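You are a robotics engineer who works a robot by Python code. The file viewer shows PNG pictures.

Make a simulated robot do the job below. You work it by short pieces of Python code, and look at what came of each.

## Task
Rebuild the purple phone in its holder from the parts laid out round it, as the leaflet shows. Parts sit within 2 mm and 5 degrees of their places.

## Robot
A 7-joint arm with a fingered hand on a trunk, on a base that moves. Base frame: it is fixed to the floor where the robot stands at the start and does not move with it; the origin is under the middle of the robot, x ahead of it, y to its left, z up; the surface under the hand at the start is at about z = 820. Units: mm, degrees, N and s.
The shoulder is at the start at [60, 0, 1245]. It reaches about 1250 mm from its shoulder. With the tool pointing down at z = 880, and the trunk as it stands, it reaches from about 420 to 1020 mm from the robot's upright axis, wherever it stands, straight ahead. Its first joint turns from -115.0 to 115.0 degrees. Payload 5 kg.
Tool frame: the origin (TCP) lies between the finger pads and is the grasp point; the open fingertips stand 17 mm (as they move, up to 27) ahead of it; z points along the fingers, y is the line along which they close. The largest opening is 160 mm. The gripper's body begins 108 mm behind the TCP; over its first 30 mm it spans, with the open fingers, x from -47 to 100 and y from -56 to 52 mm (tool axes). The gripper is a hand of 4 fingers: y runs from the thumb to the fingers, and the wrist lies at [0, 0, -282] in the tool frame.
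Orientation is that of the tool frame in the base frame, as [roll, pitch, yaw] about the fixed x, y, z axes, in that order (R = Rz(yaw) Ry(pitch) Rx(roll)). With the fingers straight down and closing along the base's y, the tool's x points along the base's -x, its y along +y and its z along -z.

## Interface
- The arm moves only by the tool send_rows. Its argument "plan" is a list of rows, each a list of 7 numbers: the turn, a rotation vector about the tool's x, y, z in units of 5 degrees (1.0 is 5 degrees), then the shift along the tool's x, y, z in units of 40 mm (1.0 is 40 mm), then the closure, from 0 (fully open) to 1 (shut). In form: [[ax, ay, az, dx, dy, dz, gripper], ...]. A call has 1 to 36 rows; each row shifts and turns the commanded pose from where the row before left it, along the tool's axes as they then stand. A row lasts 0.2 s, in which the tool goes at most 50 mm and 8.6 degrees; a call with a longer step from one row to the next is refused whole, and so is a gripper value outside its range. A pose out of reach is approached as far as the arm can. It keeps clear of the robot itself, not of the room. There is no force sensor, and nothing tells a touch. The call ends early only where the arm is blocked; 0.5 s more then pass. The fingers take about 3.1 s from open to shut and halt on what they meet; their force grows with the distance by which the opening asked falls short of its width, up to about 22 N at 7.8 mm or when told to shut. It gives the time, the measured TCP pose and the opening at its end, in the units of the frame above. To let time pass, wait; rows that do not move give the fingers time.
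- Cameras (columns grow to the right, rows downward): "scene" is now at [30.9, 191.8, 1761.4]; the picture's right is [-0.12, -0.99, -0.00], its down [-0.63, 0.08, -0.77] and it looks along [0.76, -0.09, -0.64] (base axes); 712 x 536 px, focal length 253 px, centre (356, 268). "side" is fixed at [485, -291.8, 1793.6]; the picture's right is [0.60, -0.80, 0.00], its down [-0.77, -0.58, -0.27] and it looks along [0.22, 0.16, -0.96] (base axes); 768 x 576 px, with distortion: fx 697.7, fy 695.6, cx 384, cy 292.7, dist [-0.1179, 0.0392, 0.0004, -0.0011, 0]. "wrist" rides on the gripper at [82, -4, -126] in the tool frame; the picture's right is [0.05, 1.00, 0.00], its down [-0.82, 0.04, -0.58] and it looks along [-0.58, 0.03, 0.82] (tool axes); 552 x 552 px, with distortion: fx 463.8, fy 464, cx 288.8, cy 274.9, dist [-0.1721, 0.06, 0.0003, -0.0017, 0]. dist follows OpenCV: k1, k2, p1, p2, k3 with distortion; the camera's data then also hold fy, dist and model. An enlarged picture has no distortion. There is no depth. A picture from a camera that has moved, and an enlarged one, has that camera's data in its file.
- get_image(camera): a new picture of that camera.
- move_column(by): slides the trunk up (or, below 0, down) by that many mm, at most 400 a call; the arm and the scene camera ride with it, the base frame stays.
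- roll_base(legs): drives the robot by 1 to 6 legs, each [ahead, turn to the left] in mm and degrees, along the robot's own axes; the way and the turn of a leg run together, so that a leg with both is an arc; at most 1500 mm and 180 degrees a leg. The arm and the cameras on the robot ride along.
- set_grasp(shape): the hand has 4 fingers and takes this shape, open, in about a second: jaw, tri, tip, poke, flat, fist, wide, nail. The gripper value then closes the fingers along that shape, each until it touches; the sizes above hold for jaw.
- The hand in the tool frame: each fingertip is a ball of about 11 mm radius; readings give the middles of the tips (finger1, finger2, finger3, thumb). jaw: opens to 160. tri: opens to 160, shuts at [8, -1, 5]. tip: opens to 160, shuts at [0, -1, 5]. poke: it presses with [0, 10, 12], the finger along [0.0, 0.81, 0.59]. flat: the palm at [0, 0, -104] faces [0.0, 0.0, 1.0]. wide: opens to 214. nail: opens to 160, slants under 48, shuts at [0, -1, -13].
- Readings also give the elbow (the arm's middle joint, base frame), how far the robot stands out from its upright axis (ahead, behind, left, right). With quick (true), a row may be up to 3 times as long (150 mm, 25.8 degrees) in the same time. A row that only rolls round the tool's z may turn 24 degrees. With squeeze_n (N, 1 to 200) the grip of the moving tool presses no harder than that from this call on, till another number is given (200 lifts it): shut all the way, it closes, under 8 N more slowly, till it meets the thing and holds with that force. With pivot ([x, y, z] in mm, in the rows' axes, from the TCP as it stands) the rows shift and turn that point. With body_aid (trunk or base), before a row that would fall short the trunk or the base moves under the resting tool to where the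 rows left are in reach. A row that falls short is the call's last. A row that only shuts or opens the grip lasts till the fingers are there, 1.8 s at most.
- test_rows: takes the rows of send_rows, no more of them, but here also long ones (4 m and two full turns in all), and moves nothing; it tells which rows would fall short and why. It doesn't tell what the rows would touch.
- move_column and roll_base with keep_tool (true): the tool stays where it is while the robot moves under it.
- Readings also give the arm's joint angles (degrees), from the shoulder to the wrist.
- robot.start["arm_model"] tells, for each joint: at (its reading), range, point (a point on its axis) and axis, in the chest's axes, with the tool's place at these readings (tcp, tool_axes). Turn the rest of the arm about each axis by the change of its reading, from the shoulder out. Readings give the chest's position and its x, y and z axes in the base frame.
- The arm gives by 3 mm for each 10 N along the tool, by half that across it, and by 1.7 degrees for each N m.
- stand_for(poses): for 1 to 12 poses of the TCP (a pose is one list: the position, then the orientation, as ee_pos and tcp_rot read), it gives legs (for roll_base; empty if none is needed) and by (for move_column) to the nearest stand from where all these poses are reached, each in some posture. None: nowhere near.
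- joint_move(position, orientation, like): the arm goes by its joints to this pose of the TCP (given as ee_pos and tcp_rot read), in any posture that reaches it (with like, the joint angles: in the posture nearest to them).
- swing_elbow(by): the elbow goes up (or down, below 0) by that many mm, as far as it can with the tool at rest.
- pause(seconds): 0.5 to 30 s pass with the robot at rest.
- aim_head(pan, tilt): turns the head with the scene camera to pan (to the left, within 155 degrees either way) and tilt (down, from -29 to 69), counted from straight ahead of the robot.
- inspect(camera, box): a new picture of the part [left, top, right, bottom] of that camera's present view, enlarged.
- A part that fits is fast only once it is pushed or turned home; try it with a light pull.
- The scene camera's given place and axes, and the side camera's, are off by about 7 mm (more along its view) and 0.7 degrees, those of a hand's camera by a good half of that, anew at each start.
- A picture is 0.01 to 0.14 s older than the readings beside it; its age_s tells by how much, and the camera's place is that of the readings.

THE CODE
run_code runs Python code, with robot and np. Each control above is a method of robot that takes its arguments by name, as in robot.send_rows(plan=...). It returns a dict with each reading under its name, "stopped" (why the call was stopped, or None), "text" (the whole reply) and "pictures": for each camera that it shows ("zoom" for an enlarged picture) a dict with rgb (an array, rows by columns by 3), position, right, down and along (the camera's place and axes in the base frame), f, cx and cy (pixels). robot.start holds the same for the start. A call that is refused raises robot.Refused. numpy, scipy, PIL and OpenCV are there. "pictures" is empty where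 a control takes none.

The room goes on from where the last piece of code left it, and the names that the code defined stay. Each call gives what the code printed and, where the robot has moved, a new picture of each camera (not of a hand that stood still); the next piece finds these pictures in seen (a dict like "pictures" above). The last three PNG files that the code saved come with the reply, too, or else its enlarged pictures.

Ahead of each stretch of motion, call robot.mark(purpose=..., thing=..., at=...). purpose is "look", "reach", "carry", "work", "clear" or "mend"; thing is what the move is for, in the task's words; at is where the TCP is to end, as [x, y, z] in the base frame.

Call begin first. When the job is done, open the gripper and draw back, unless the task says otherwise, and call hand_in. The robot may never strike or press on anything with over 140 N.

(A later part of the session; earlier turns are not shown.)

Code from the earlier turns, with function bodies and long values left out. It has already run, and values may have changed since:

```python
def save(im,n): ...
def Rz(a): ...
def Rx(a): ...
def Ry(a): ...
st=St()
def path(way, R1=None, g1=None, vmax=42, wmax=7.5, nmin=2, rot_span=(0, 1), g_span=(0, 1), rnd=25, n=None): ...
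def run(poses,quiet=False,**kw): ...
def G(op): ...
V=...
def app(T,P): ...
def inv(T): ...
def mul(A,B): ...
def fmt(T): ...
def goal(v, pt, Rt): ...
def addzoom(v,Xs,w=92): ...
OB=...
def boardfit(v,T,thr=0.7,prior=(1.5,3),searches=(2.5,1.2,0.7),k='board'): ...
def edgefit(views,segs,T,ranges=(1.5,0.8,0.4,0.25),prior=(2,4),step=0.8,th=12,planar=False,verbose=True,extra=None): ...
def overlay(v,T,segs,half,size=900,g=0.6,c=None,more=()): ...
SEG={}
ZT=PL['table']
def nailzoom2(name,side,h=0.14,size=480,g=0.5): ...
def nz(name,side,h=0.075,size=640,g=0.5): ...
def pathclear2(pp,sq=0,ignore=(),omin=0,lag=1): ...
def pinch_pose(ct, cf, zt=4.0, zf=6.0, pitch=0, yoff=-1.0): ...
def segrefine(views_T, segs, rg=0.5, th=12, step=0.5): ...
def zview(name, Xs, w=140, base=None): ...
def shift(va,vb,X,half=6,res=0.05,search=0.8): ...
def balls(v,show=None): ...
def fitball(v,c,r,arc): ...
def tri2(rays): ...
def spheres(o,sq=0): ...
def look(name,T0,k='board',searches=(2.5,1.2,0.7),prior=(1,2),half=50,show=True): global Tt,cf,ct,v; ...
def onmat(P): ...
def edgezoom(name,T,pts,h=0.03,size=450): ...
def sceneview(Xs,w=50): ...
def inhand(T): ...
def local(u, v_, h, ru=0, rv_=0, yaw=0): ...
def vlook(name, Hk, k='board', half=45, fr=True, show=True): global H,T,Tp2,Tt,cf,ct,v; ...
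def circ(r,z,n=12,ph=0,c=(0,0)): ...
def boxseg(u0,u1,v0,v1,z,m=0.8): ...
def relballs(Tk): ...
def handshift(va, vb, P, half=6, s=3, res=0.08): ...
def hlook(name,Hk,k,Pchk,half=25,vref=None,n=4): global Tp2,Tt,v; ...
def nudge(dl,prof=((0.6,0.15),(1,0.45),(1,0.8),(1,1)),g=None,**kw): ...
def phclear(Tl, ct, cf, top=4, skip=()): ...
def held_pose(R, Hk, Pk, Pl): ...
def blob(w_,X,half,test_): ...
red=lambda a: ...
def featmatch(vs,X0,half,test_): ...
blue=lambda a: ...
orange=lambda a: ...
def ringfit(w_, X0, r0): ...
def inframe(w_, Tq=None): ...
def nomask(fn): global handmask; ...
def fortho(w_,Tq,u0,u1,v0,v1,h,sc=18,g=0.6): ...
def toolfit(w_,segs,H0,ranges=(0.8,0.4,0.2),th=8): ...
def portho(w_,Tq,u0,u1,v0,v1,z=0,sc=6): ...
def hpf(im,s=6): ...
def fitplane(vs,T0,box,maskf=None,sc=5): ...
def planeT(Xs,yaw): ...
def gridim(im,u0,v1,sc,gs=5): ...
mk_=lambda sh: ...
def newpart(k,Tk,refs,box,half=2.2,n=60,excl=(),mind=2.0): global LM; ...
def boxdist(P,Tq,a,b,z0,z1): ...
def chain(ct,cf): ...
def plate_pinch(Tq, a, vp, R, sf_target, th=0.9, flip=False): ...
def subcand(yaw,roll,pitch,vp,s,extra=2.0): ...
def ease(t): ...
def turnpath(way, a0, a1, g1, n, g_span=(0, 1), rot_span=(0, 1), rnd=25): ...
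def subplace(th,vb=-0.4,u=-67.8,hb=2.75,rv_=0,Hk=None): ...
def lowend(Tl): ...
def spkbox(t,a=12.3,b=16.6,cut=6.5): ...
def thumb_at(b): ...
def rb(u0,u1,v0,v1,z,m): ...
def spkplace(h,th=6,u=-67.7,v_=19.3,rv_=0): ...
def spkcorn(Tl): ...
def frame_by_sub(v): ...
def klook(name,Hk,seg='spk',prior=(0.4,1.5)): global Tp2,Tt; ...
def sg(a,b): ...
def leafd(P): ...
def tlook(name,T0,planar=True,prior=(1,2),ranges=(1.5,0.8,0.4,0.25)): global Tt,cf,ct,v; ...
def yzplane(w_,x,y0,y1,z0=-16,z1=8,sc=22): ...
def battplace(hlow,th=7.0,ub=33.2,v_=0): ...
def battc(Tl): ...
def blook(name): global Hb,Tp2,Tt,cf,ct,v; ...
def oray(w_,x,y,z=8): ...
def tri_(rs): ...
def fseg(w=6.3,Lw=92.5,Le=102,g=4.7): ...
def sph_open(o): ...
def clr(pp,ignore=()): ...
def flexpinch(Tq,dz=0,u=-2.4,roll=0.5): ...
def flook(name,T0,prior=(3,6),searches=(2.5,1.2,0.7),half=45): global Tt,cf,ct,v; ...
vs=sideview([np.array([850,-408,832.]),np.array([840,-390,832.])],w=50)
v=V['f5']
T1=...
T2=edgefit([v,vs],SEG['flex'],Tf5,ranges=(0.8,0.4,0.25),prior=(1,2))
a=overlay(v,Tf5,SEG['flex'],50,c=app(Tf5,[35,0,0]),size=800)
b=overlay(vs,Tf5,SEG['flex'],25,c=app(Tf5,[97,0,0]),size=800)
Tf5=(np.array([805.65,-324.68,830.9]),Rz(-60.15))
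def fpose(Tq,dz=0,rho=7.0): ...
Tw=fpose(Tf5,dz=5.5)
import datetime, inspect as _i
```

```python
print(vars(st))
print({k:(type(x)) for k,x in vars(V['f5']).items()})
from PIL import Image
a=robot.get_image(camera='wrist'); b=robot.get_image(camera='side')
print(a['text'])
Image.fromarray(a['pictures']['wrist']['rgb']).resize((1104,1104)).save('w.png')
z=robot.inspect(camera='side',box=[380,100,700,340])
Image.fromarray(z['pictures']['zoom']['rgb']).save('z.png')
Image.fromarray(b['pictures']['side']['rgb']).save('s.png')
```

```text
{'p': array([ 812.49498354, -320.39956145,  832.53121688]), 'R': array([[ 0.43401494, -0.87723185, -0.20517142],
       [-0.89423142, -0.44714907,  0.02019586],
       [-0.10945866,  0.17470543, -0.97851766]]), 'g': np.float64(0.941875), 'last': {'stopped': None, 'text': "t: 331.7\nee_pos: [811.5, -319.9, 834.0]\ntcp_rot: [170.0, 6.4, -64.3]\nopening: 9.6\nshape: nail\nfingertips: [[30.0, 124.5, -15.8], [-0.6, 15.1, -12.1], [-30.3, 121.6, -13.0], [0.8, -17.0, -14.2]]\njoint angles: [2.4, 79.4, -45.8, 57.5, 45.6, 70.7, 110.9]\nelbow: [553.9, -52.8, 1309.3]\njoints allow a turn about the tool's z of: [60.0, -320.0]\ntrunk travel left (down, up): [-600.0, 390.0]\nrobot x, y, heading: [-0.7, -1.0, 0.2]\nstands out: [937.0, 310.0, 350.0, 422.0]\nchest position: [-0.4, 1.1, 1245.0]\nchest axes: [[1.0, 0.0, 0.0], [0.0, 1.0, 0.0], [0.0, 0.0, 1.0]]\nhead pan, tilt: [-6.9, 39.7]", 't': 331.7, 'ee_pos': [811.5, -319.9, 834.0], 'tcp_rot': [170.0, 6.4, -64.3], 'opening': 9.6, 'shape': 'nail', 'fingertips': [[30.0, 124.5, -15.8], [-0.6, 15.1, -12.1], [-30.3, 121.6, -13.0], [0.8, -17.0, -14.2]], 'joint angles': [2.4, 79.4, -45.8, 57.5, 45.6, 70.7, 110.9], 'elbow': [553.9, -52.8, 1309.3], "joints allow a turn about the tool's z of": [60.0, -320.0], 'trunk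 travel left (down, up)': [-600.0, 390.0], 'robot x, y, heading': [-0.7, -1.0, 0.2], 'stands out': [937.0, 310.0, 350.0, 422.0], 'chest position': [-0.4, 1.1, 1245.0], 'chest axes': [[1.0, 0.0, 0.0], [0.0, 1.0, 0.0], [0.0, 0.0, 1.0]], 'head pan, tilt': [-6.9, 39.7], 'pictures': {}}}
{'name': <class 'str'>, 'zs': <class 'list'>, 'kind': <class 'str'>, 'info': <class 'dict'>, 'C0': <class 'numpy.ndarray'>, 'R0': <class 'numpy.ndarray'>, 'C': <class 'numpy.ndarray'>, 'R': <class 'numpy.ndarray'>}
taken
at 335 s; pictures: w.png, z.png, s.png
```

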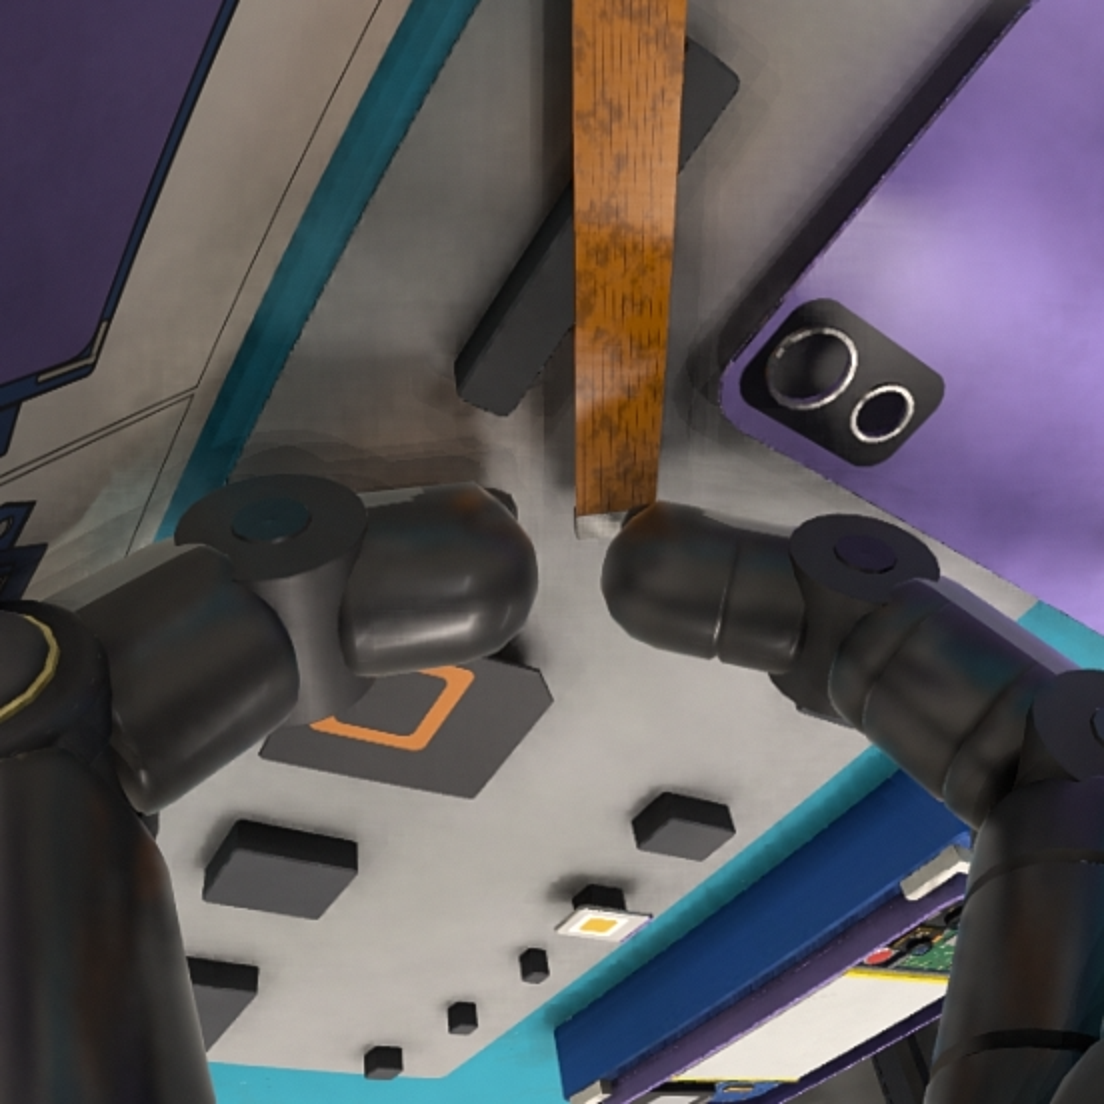

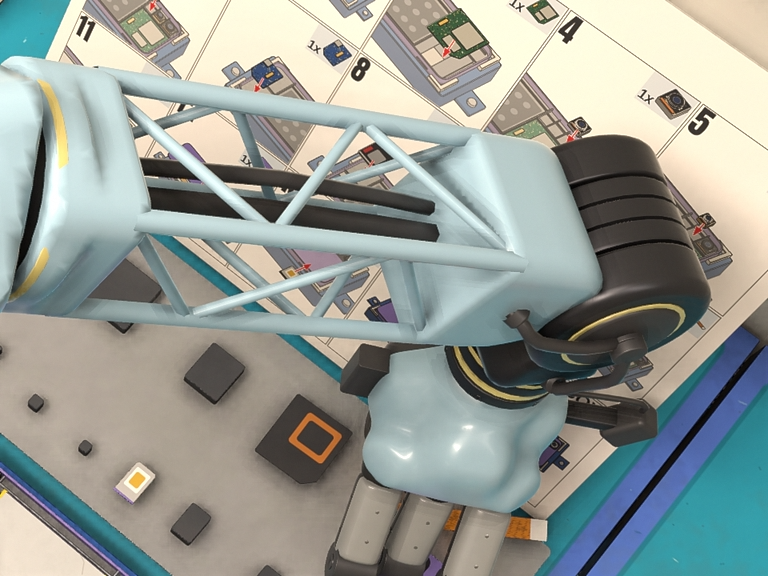

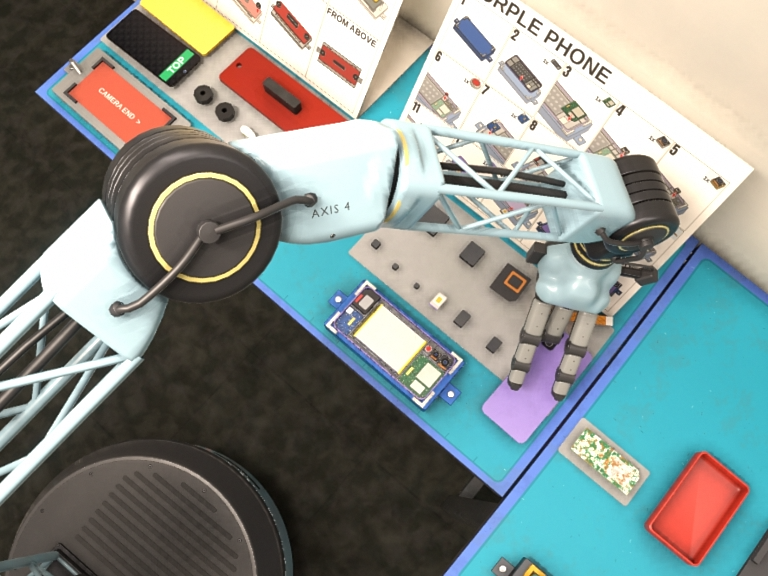

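```python
print(OB if not isinstance(OB,dict) else list(OB.keys()))
Tsh0=(np.array([816.7,-266,831.2]),Rz(-90.7))
for rho in (5,7,9):
    p,R=fpose(Tf5,dz=0,rho=rho)
    for ct in (-17,-19):
        kn=np.array([0,ct-21,-19.6])
        pts=[]
        for x in np.linspace(-12.5,12.5,11):
            for a in np.radians(np.arange(0,360,10)):
                pts.append(p+R@(kn+np.array([x,14.4*np.cos(a),14.4*np.sin(a)])))
        pts=np.array(pts)
        q=(pts-Tsh0[0])@Tsh0[1]
        d=np.linalg.norm(np.maximum(np.c_[abs(q[:,0])-21,abs(q[:,1])-23.5,abs(q[:,2]+0.4)-0.4],0),axis=1)
        print(rho,ct,'knuckle-shield',d.min().round(1),'low',pts[:,2].min().round(1), 'spare bottoms',[(p+R@np.array([sx,105,-1]))[2].round(1)-11 for sx in (-30,30)], (p+R@np.array([30,105,-1])).round(0),(p+R@np.array([-30,105,-1])).round(0))
```

```text
['holder', 'brk', 'frame', 'shield', 'flex', 'sim', 'back', 'sub', 'spk', 'st1', 'st2', 'other', 'stB', 'st3', 'stS', 'stBatt']
5 -17 knuckle-shield 1.3 low 829.8 spare bottoms [np.float64(827.0), np.float64(827.0)] [ 728. -401.  838.] [ 699. -349.  838.]
5 -19 knuckle-shield 0.7 low 829.6 spare bottoms [np.float64(827.0), np.float64(827.0)] [ 728. -401.  838.] [ 699. -349.  838.]
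7 -17 knuckle-shield 0.6 low 828.1 spare bottoms [np.float64(830.5), np.float64(830.5)] [ 729. -400.  841.] [ 699. -348.  841.]
7 -19 knuckle-shield 1.3 low 827.9 spare bottoms [np.float64(830.5), np.float64(830.5)] [ 729. -400.  841.] [ 699. -348.  841.]
9 -17 knuckle-shield 1.3 low 826.5 spare bottoms [np.float64(833.9), np.float64(833.9)] [ 729. -400.  845.] [ 699. -348.  845.]
9 -19 knuckle-shield 2.5 low 826.2 spare bottoms [np.float64(833.9), np.float64(833.9)] [ 729. -400.  845.] [ 699. -348.  845.]
at 335 s; pictures: none, as the robot has not moved
```

```python
Tw=fpose(Tf5,dz=5.5,rho=8)
pc,Rc=goal(V['f5'],*Tw)
print(pc,fmt((pc,Rc)))
robot.mark(purpose='reach',thing='flex cable',at=[float(x) for x in fpose(Tf5,rho=8)[0]])
pp=path([ (st.p+pc)/2+[0,0,0.8], pc],Rc,G(12.5),n=4,rnd=3)
r=run(pp)
Tf6=flook('f6',Tf5)
print(fmt(Tf6))
```

```text
[ 804.41125776 -322.61535898  832.14381285] [ 804.41 -322.62  832.14] rpy [171.98  -0.15 -59.94]
t 336.0 stop None pos [ 805.1 -324.   831.4] d [ 0.69 -1.38 -0.74] drot [0.27 0.02 0.14] open 11.6 
 tips [[30.0, 124.5, -15.8], [0.3, 17.4, -11.9], [-30.3, 121.6, -13.0], [0.4, -18.0, -13.2]] J [-1.6, 76.0, -45.9, 67.6, 46.4, 59.6, 104.5]
  n=12 good=10 med=0.078 sd [0.14 0.04 0.28 0.1  0.15 0.04]
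  f6 tool [ 803.39 -322.06  831.53] | -meas [-1.71  1.94  0.13] [-0.55  0.01  0.76] | -cmd [-1.02  0.56 -0.62] [-0.28  0.03  0.89]
  thumb [  0.   -18.8  -13.22] read [  0.4 -18.  -13.2] finger [  0.    17.33 -11.43] read [  0.3  17.4 -11.9]
  n=35 good=33 med=0.045 sd [0.05 0.05 0.09 0.38 0.55 0.05]
flex [ 804.42 -324.07  829.54] rpy [ -0.2   -0.39 -59.33] tool in part [-2.24  0.13  2.  ] rpy [172.02   0.02   0.29]
balls in part [-2.34 20.58 12.48] [ -2.16 -15.45  15.73]
[ 804.42 -324.07  829.54] rpy [ -0.2   -0.39 -59.33]
at 336 s; pictures: scene, wrist, side, a.png
```

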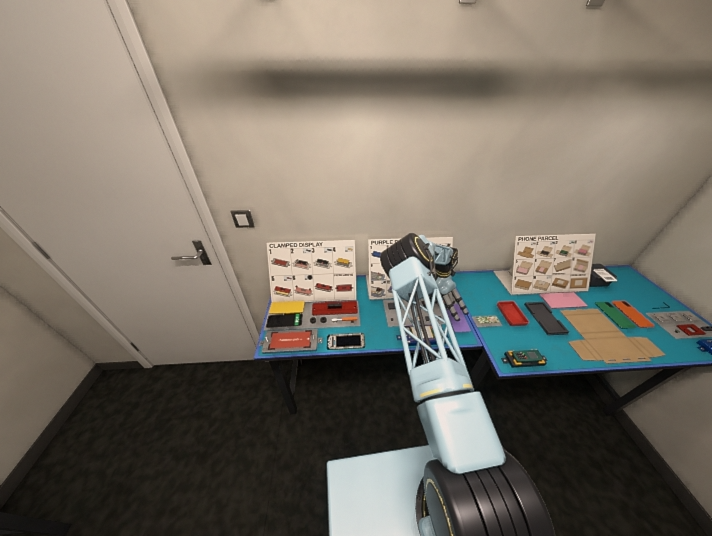

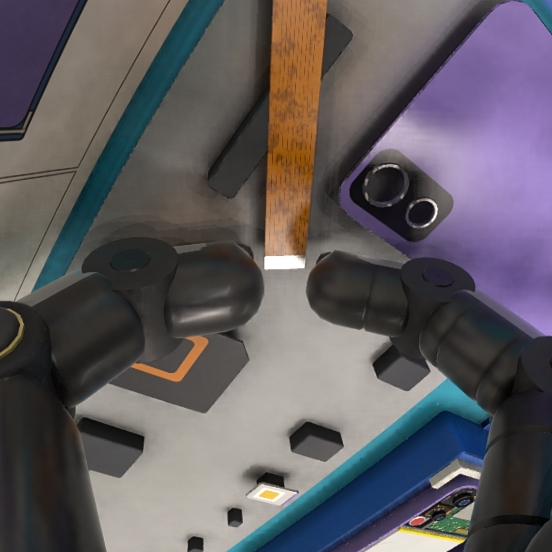

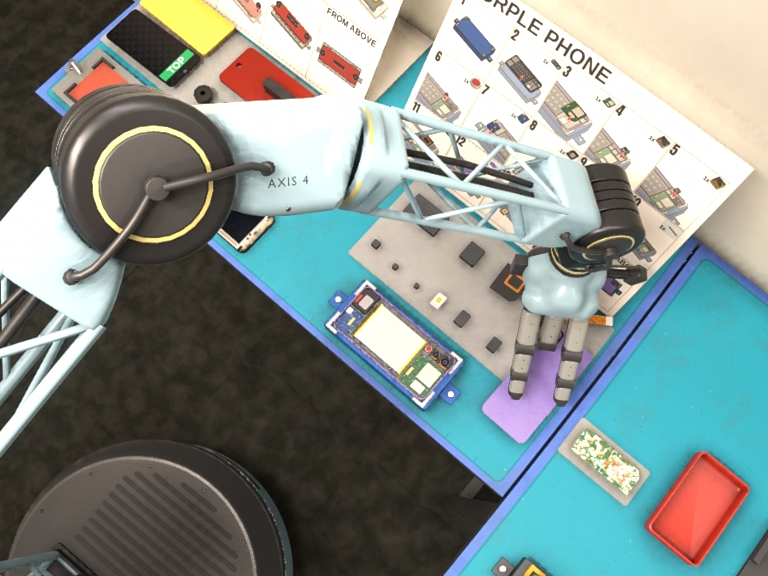

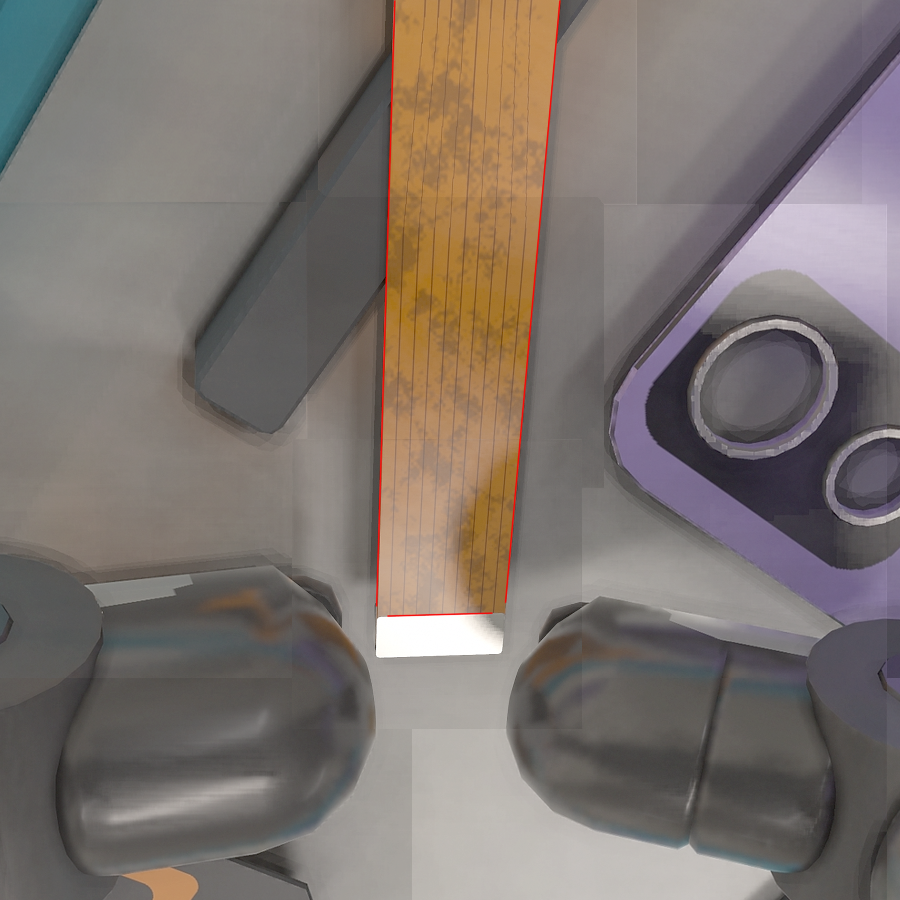

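```python
Tg=fpose(Tf6,dz=0,rho=8)
print(fmt(mul(inv(Tf6),Tg)))
pc,Rc=goal(V['f6'],*Tg)
pc=pc+[0,0,-0.3]
print(pc-st.p)
pp=path([pc],st.R,st.g,n=4)
r=run(pp)
Tf7=flook('f7',Tf6)
```

```text
[-2.6  -0.31 -3.34] rpy [172.   0.   0.]
[-0.55409067  0.04600116 -5.64991067]
t 337.1 stop None pos [ 804.9 -323.4  826.6] d [ 1.04 -0.83  0.11] drot [0.22 0.11 0.14] open 11.6 
 tips [[30.0, 124.5, -15.8], [0.3, 17.4, -11.9], [-30.3, 121.6, -13.0], [0.4, -18.0, -13.2]] J [-1.4, 76.5, -45.7, 67.4, 46.5, 59.3, 104.5]
  n=28 good=22 med=0.073 sd [0.03 0.02 0.05 0.02 0.02 0.01]
  f7 tool [ 804.12 -323.31  827.12] | -meas [-0.78  0.09  0.52] [-0.   -0.09 -0.12] | -cmd [ 0.27 -0.74  0.63] [0.22 0.01 0.02]
  thumb [  0.   -18.81 -13.2 ] read [  0.4 -18.  -13.2] finger [  0.    17.35 -11.44] read [  0.3  17.4 -11.9]
  n=37 good=35 med=0.040 sd [0.05 0.05 0.08 0.34 0.53 0.05]
flex [ 805.57 -324.6   830.84] rpy [  0.02   0.06 -60.22] tool in part [-1.84 -0.62 -3.72] rpy [172.05  -0.01   0.3 ]
balls in part [-1.95 19.84  6.75] [ -1.76 -16.22  10.01]
at 337 s; pictures: scene, wrist, side, a.png
```

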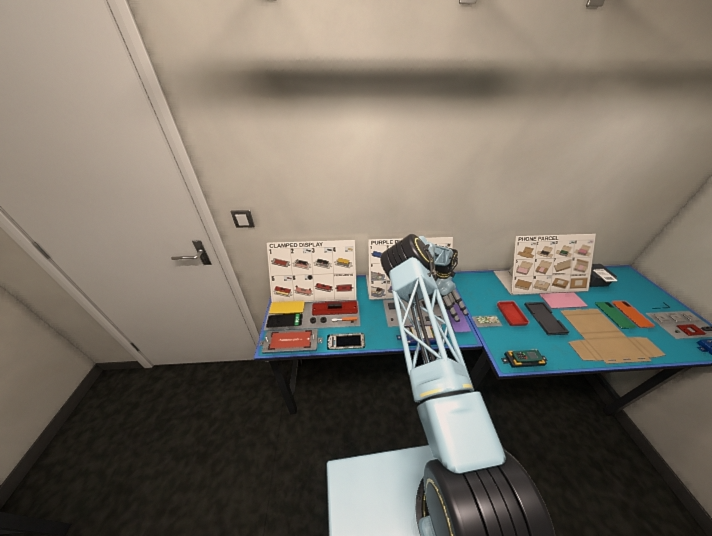

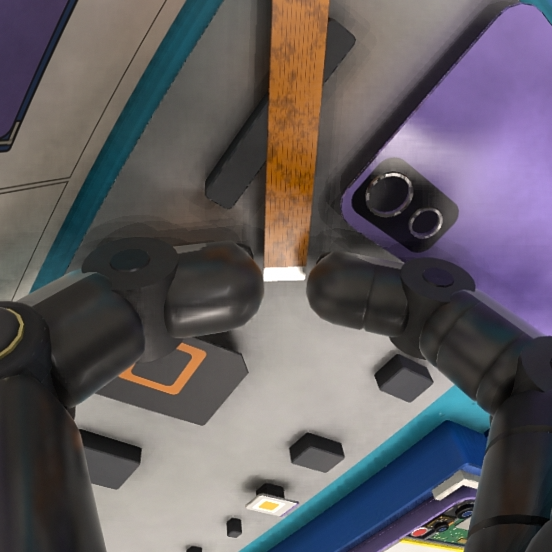

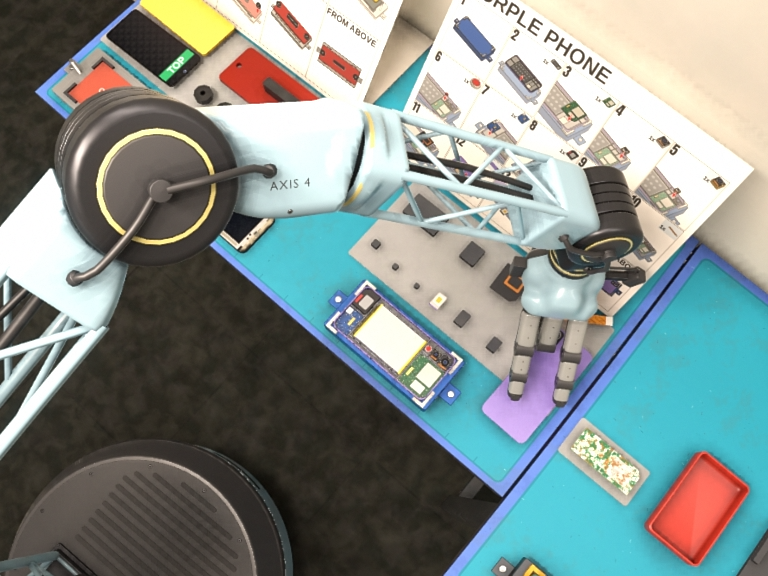

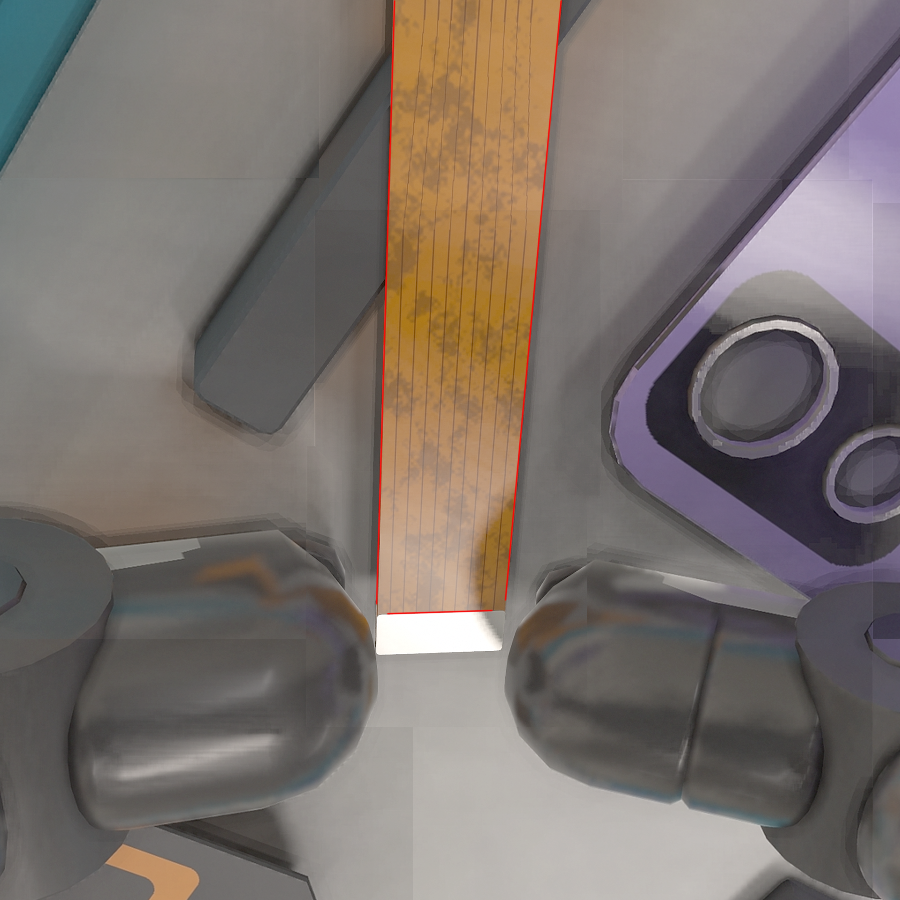

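```python
d=Tf7[1]@np.array([-0.4,0.45,0.6])
pp=path([st.p+d],st.R,G(9.2),n=3)
r=run(pp,squeeze_n=3.8)
Tf8=flook('f8',Tf7)
```

```text
t 338.1 stop None pos [ 802.9 -322.1  826.6] d [-1.15 -0.1  -0.49] drot [0.22 0.11 0.14] open 9.6 
 tips [[30.0, 124.5, -15.8], [-0.1, 14.5, -11.8], [-30.4, 122.3, -12.0], [0.0, -16.9, -13.4]] J [-1.6, 76.3, -45.7, 67.7, 46.5, 59.2, 104.5]
  n=27 good=23 med=0.068 sd [0.03 0.02 0.05 0.02 0.03 0.01]
  f8 tool [ 803.18 -322.2   827.92] | -meas [ 0.28 -0.1   1.32] [-0.   -0.11 -0.14] | -cmd [-0.86 -0.2   0.83] [ 0.22 -0.   -0.  ]
  thumb [  0.   -17.59 -13.45] read [  0.  -16.9 -13.4] finger [  0.    15.74 -11.6 ] read [ -0.1  14.5 -11.8]
  n=35 good=35 med=0.036 sd [0.04 0.05 0.08 0.33 0.56 0.05]
flex [ 805.57 -324.66  830.86] rpy [  0.24  -0.15 -60.18] tool in part [-3.32 -0.86 -2.93] rpy [171.85   0.2    0.24]
balls in part [-3.37 18.46  7.9 ] [ -3.22 -14.8   10.79]
at 338 s; pictures: scene, wrist, side, a.png
```

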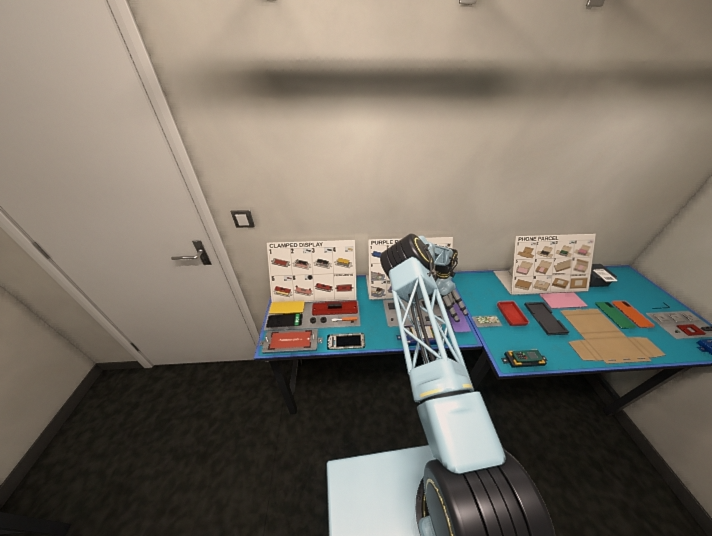

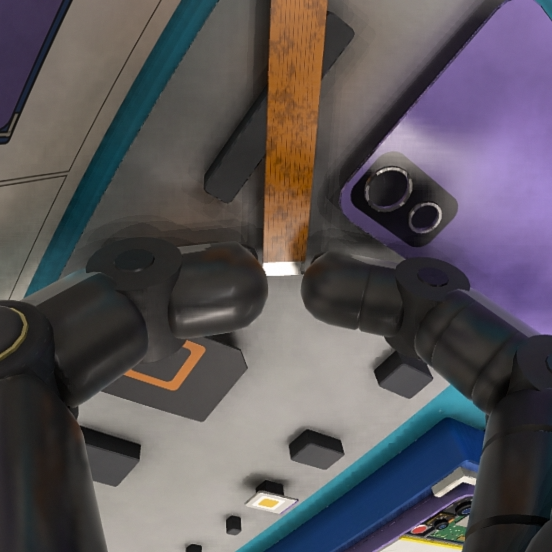

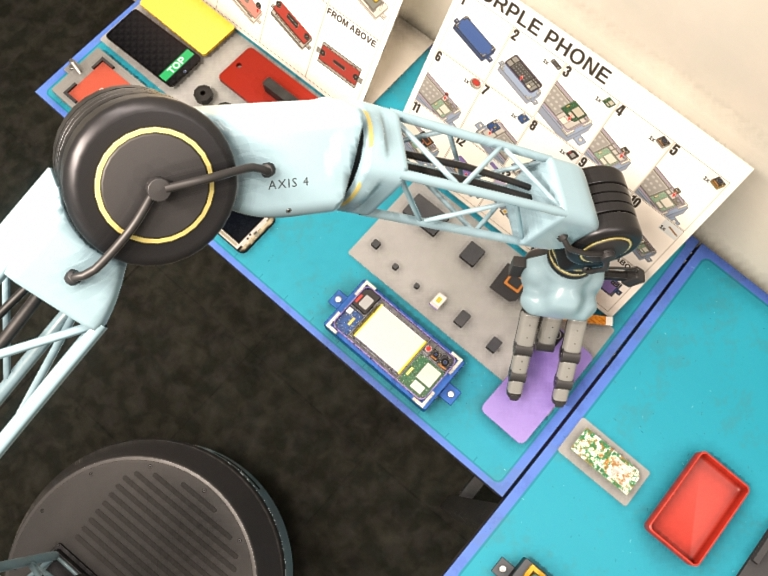

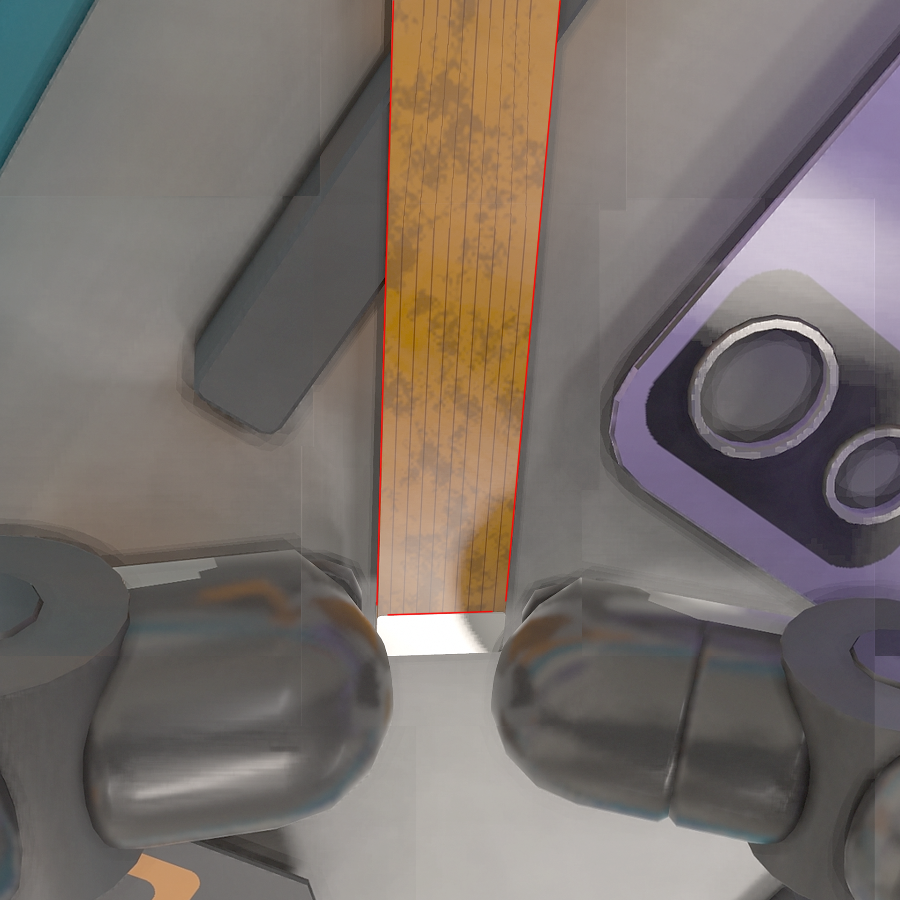

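```python
d=Tf8[1]@np.array([-0.1,0.1,-0.45])
pp=path([st.p+d],st.R,st.g,n=2)
r=run(pp)
Tf9=flook('f9',Tf8)
```

```text
t 338.8 stop None pos [ 803.2 -322.1  826.6] d [-0.89 -0.24 -0.04] drot [0.22 0.11 0.14] open 9.0 
 tips [[30.0, 124.5, -15.8], [-0.1, 14.5, -11.8], [-29.7, 122.0, -11.7], [0.0, -16.9, -13.4]] J [-1.6, 76.3, -45.7, 67.7, 46.5, 59.2, 104.5]
  n=28 good=22 med=0.052 sd [0.03 0.02 0.05 0.02 0.03 0.01]
  f9 tool [ 803.38 -322.16  827.96] | -meas [ 0.18 -0.06  1.36] [ 0.01 -0.11 -0.14] | -cmd [-0.71 -0.29  1.31] [ 0.23 -0.01 -0.  ]
  thumb [  0.   -17.52 -13.27] read [  0.  -16.9 -13.4] finger [  0.    15.65 -11.58] read [ -0.1  14.5 -11.8]
  n=35 good=35 med=0.030 sd [0.04 0.05 0.08 0.33 0.56 0.05]
flex [ 805.57 -324.66  830.83] rpy [  0.57  -0.14 -60.2 ] tool in part [-3.27 -0.68 -2.86] rpy [171.53   0.19   0.26]
balls in part [-3.32 18.6   7.69] [ -3.16 -14.46  10.91]
at 339 s; pictures: scene, wrist, side, a.png
```

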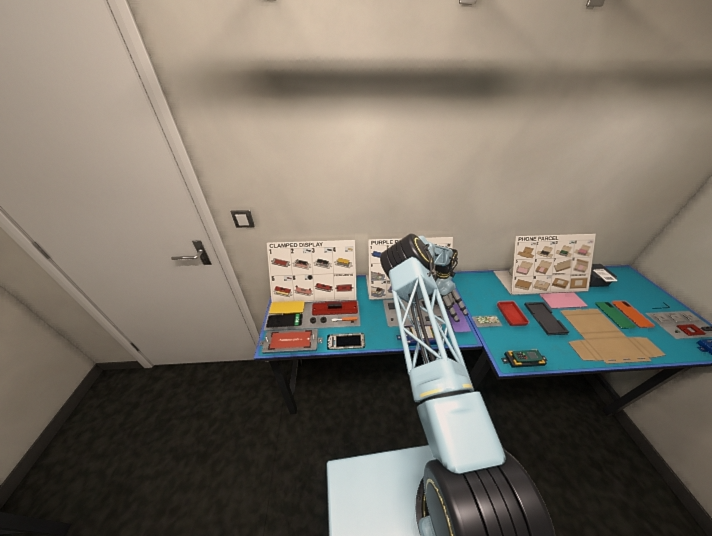

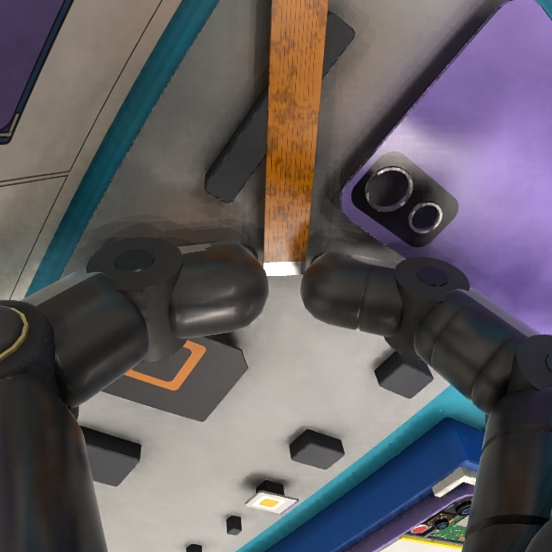

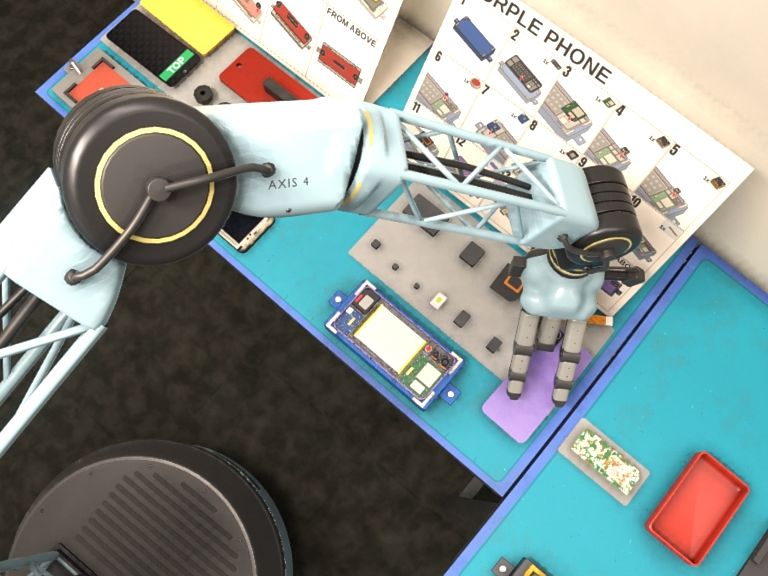

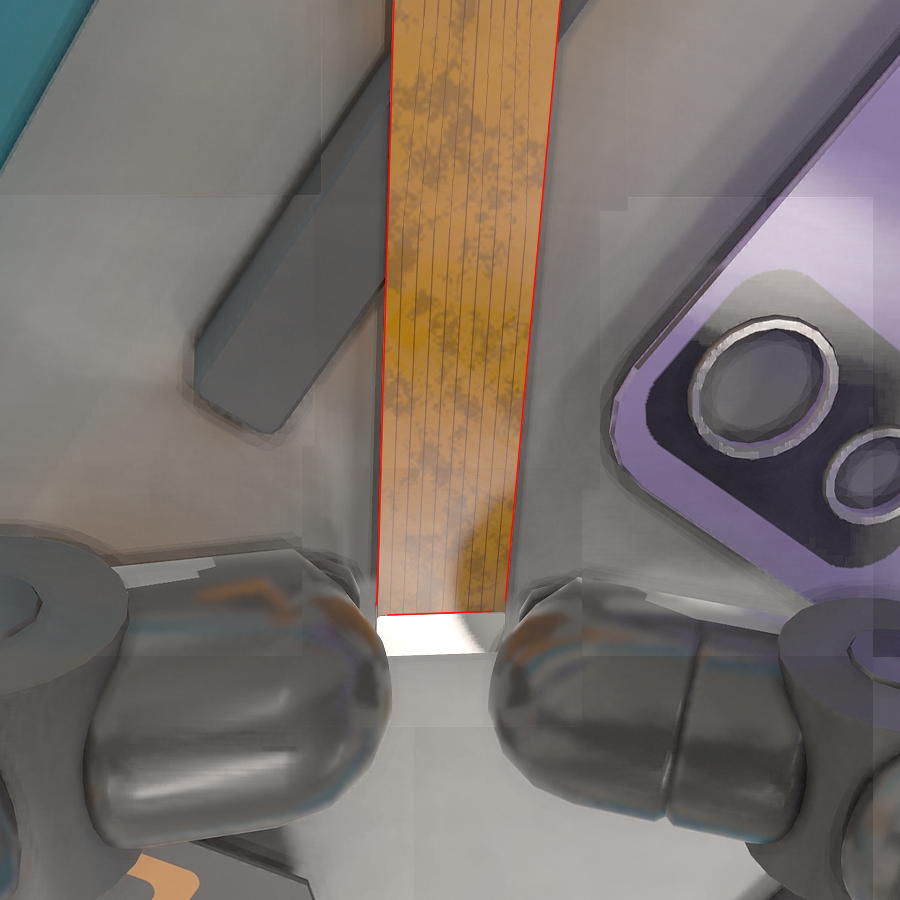

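```python
d=Tf9[1]@np.array([0.3,0.2,-0.6])
pp=path([st.p+d],st.R,st.g,n=2)
r=run(pp)
Tf10=flook('f10',Tf9)
```

```text
t 339.7 stop None pos [ 804.8 -322.5  826.6] d [ 0.38 -0.48  0.55] drot [0.22 0.11 0.14] open 9.0 
 tips [[30.0, 124.5, -15.8], [-0.1, 14.5, -11.8], [-29.7, 117.9, -9.2], [0.0, -16.9, -13.4]] J [-1.5, 76.6, -45.7, 67.3, 46.5, 59.3, 104.7]
  n=27 good=21 med=0.068 sd [0.03 0.02 0.05 0.02 0.02 0.01]
  f10 tool [ 804.72 -322.33  826.57] | -meas [-0.08  0.17 -0.03] [-0.01 -0.1  -0.13] | -cmd [ 0.3  -0.31  0.52] [0.21 0.01 0.01]
  thumb [  0.   -17.54 -13.31] read [  0.  -16.9 -13.4] finger [  0.    15.62 -11.47] read [ -0.1  14.5 -11.8]
  n=35 good=34 med=0.030 sd [0.04 0.05 0.07 0.34 0.5  0.05]
flex [ 805.58 -324.63  830.88] rpy [  0.32  -0.04 -60.21] tool in part [-2.43  0.37 -4.31] rpy [171.76   0.08   0.28]
balls in part [-2.51 19.64  6.35] [ -2.34 -13.44   9.28]
at 340 s; pictures: scene, wrist, side, a.png
```

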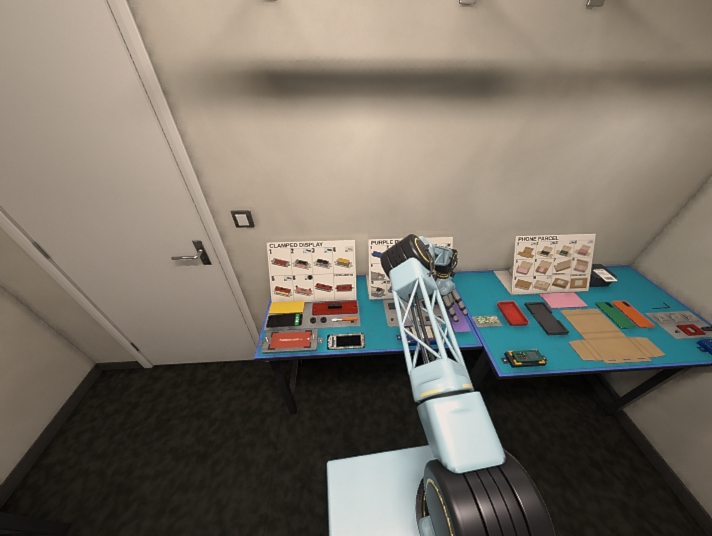

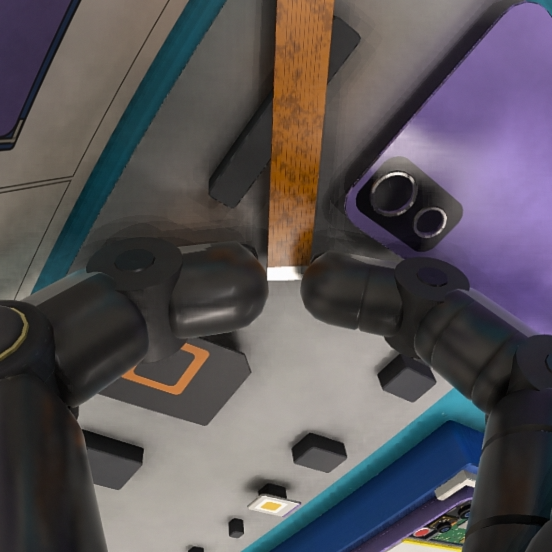

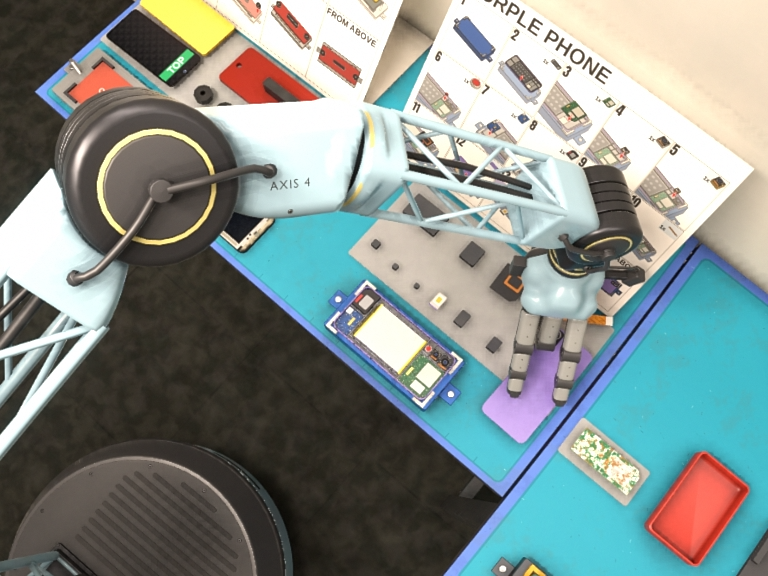

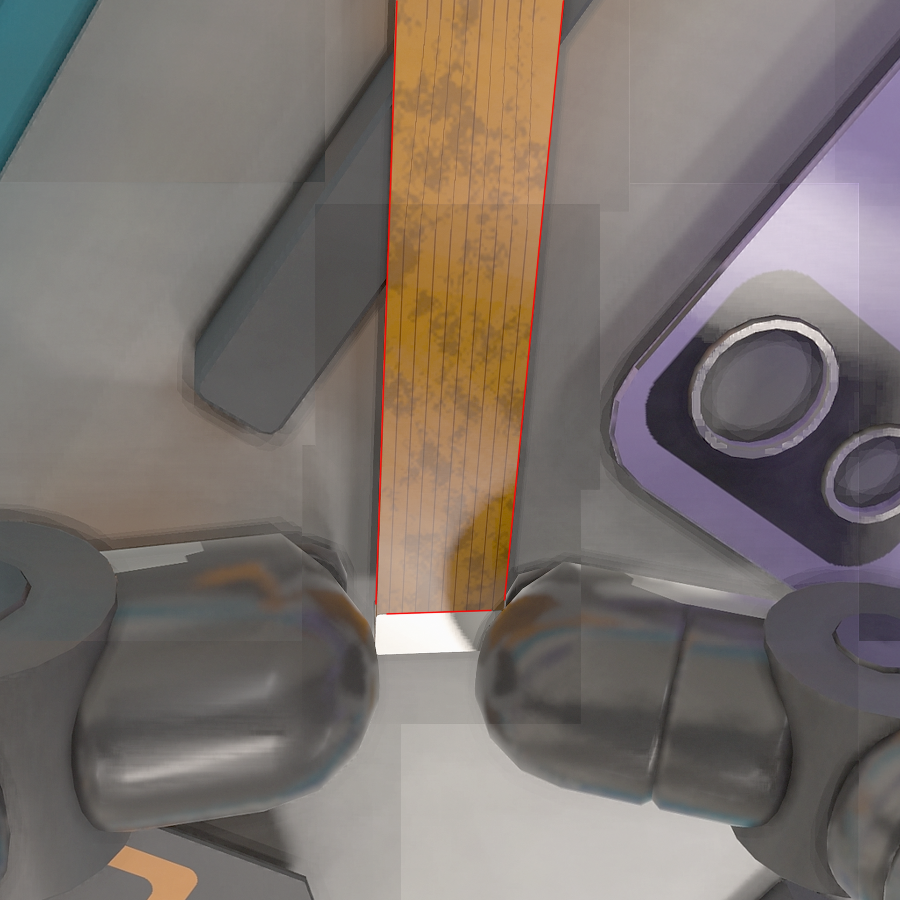

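```python
d=Tf10[1]@np.array([0.2,0.0,0.55])
pp=path([st.p+d],st.R,st.g,n=2)
r=run(pp)
Tf11=flook('f11',Tf10)
```

```text
t 340.6 stop None pos [ 805.  -322.6  826.9] d [ 0.49 -0.4   0.3 ] drot [0.22 0.11 0.14] open 9.0 
 tips [[30.0, 124.5, -15.8], [-0.1, 14.5, -11.8], [-29.8, 121.5, -12.2], [0.0, -16.9, -13.4]] J [-1.5, 76.5, -45.7, 67.3, 46.5, 59.4, 104.7]
  n=29 good=21 med=0.097 sd [0.03 0.02 0.05 0.02 0.03 0.01]
  f11 tool [ 804.83 -322.31  827.42] | -meas [-0.17  0.29  0.52] [-0.01 -0.1  -0.14] | -cmd [ 0.32 -0.11  0.82] [0.21 0.01 0.  ]
  thumb [  0.   -17.53 -13.32] read [  0.  -16.9 -13.4] finger [  0.    15.63 -11.5 ] read [ -0.1  14.5 -11.8]
  n=34 good=34 med=0.031 sd [0.04 0.05 0.08 0.34 0.49 0.05]
flex [ 805.57 -324.64  830.94] rpy [ -0.2   -0.07 -60.18] tool in part [-2.39  0.53 -3.52] rpy [172.28   0.11   0.25]
balls in part [-2.45 19.69  7.33] [ -2.3  -13.41   9.98]
at 341 s; pictures: scene, wrist, side, a.png
```

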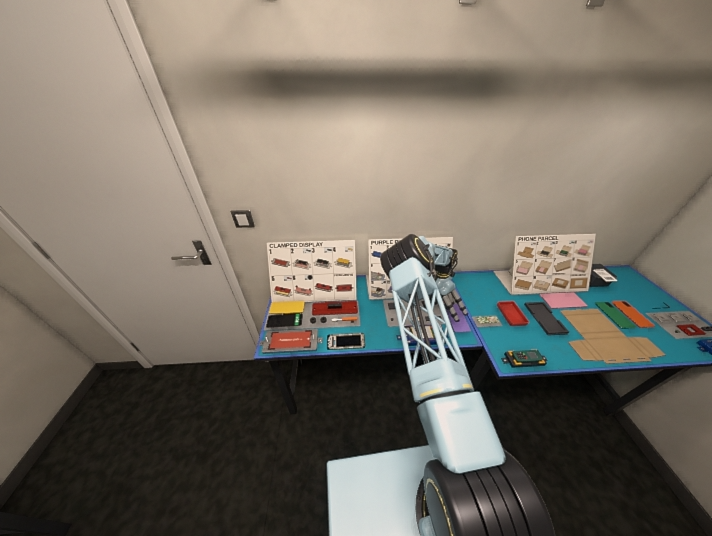

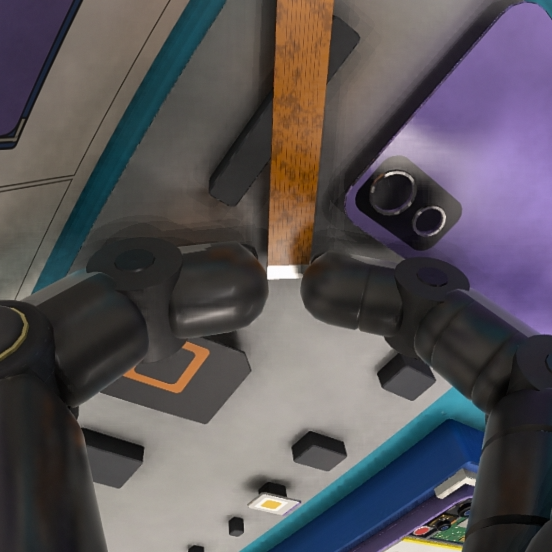

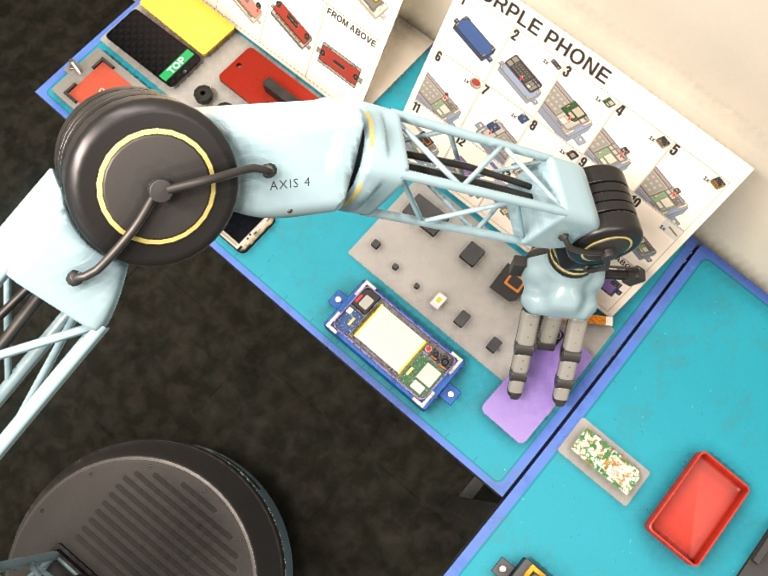

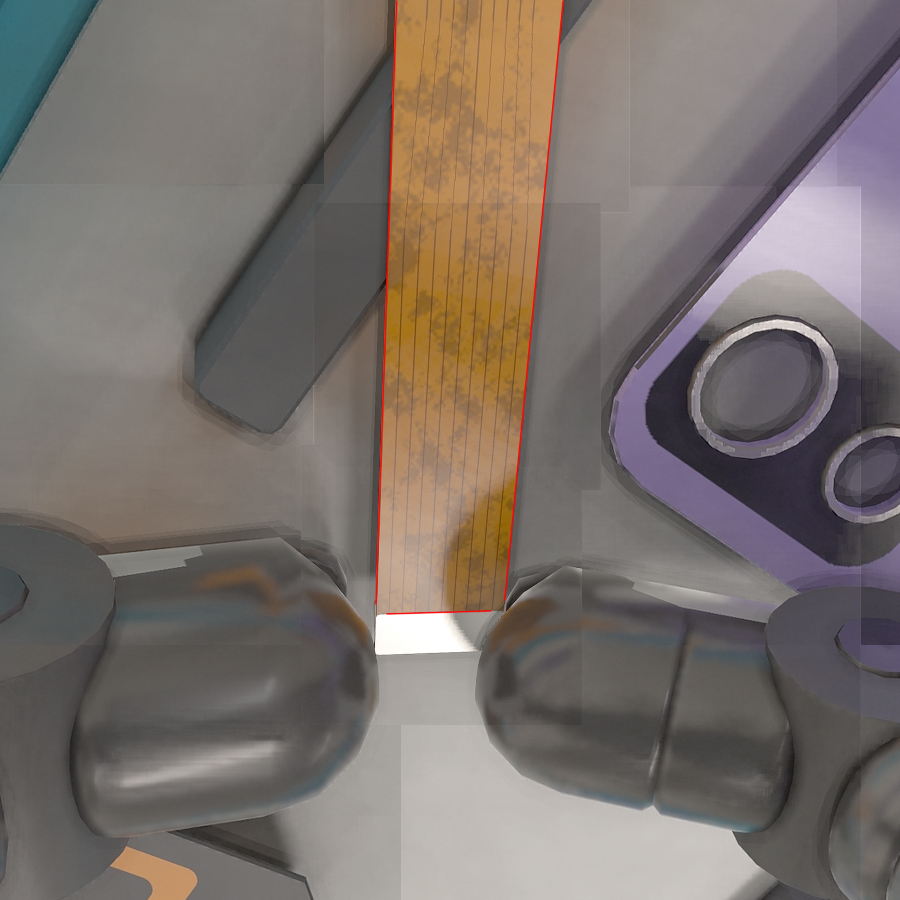

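```python
pp=[(st.p,st.R,g) for g in (G(5.5),G(2),1.0,1.0,1.0)]
try:
    r=run(pp,squeeze_n=3.8)
except Exception as e:
    print('ERR',e); print(path([st.p+[0,0,1]],st.R,st.g,n=2))
Tf12=flook('f12',Tf11)
```

```text
t 342.3 stop None pos [ 805.  -322.6  826.9] d [ 0.49 -0.4   0.3 ] drot [0.22 0.11 0.14] open 5.6 
 tips [[30.1, 109.7, -3.3], [0.0, 12.9, -12.0], [-30.3, 108.0, -1.9], [0.6, -15.5, -13.0]] J [-1.5, 76.5, -45.7, 67.3, 46.5, 59.4, 104.7]
  n=27 good=21 med=0.078 sd [0.04 0.02 0.05 0.02 0.03 0.01]
  f12 tool [ 804.82 -322.32  827.38] | -meas [-0.18  0.28  0.48] [ 0.   -0.11 -0.15] | -cmd [ 0.31 -0.12  0.78] [ 0.22 -0.   -0.01]
  thumb [  0.   -16.3  -13.14] read [  0.6 -15.5 -13. ] finger [  0.    13.59 -11.52] read [  0.   12.9 -12. ]
  n=34 good=34 med=0.027 sd [0.05 0.06 0.08 0.33 0.47 0.04]
flex [ 807.09 -323.83  830.22] rpy [ -0.91  -1.67 -59.4 ] tool in part [-2.54 -1.15 -2.79] rpy [172.99   1.73  -0.52]
balls in part [-2.04 16.63  8.26] [ -2.25 -13.23  10.3 ]
at 342 s; pictures: scene, wrist, side, a.png
```

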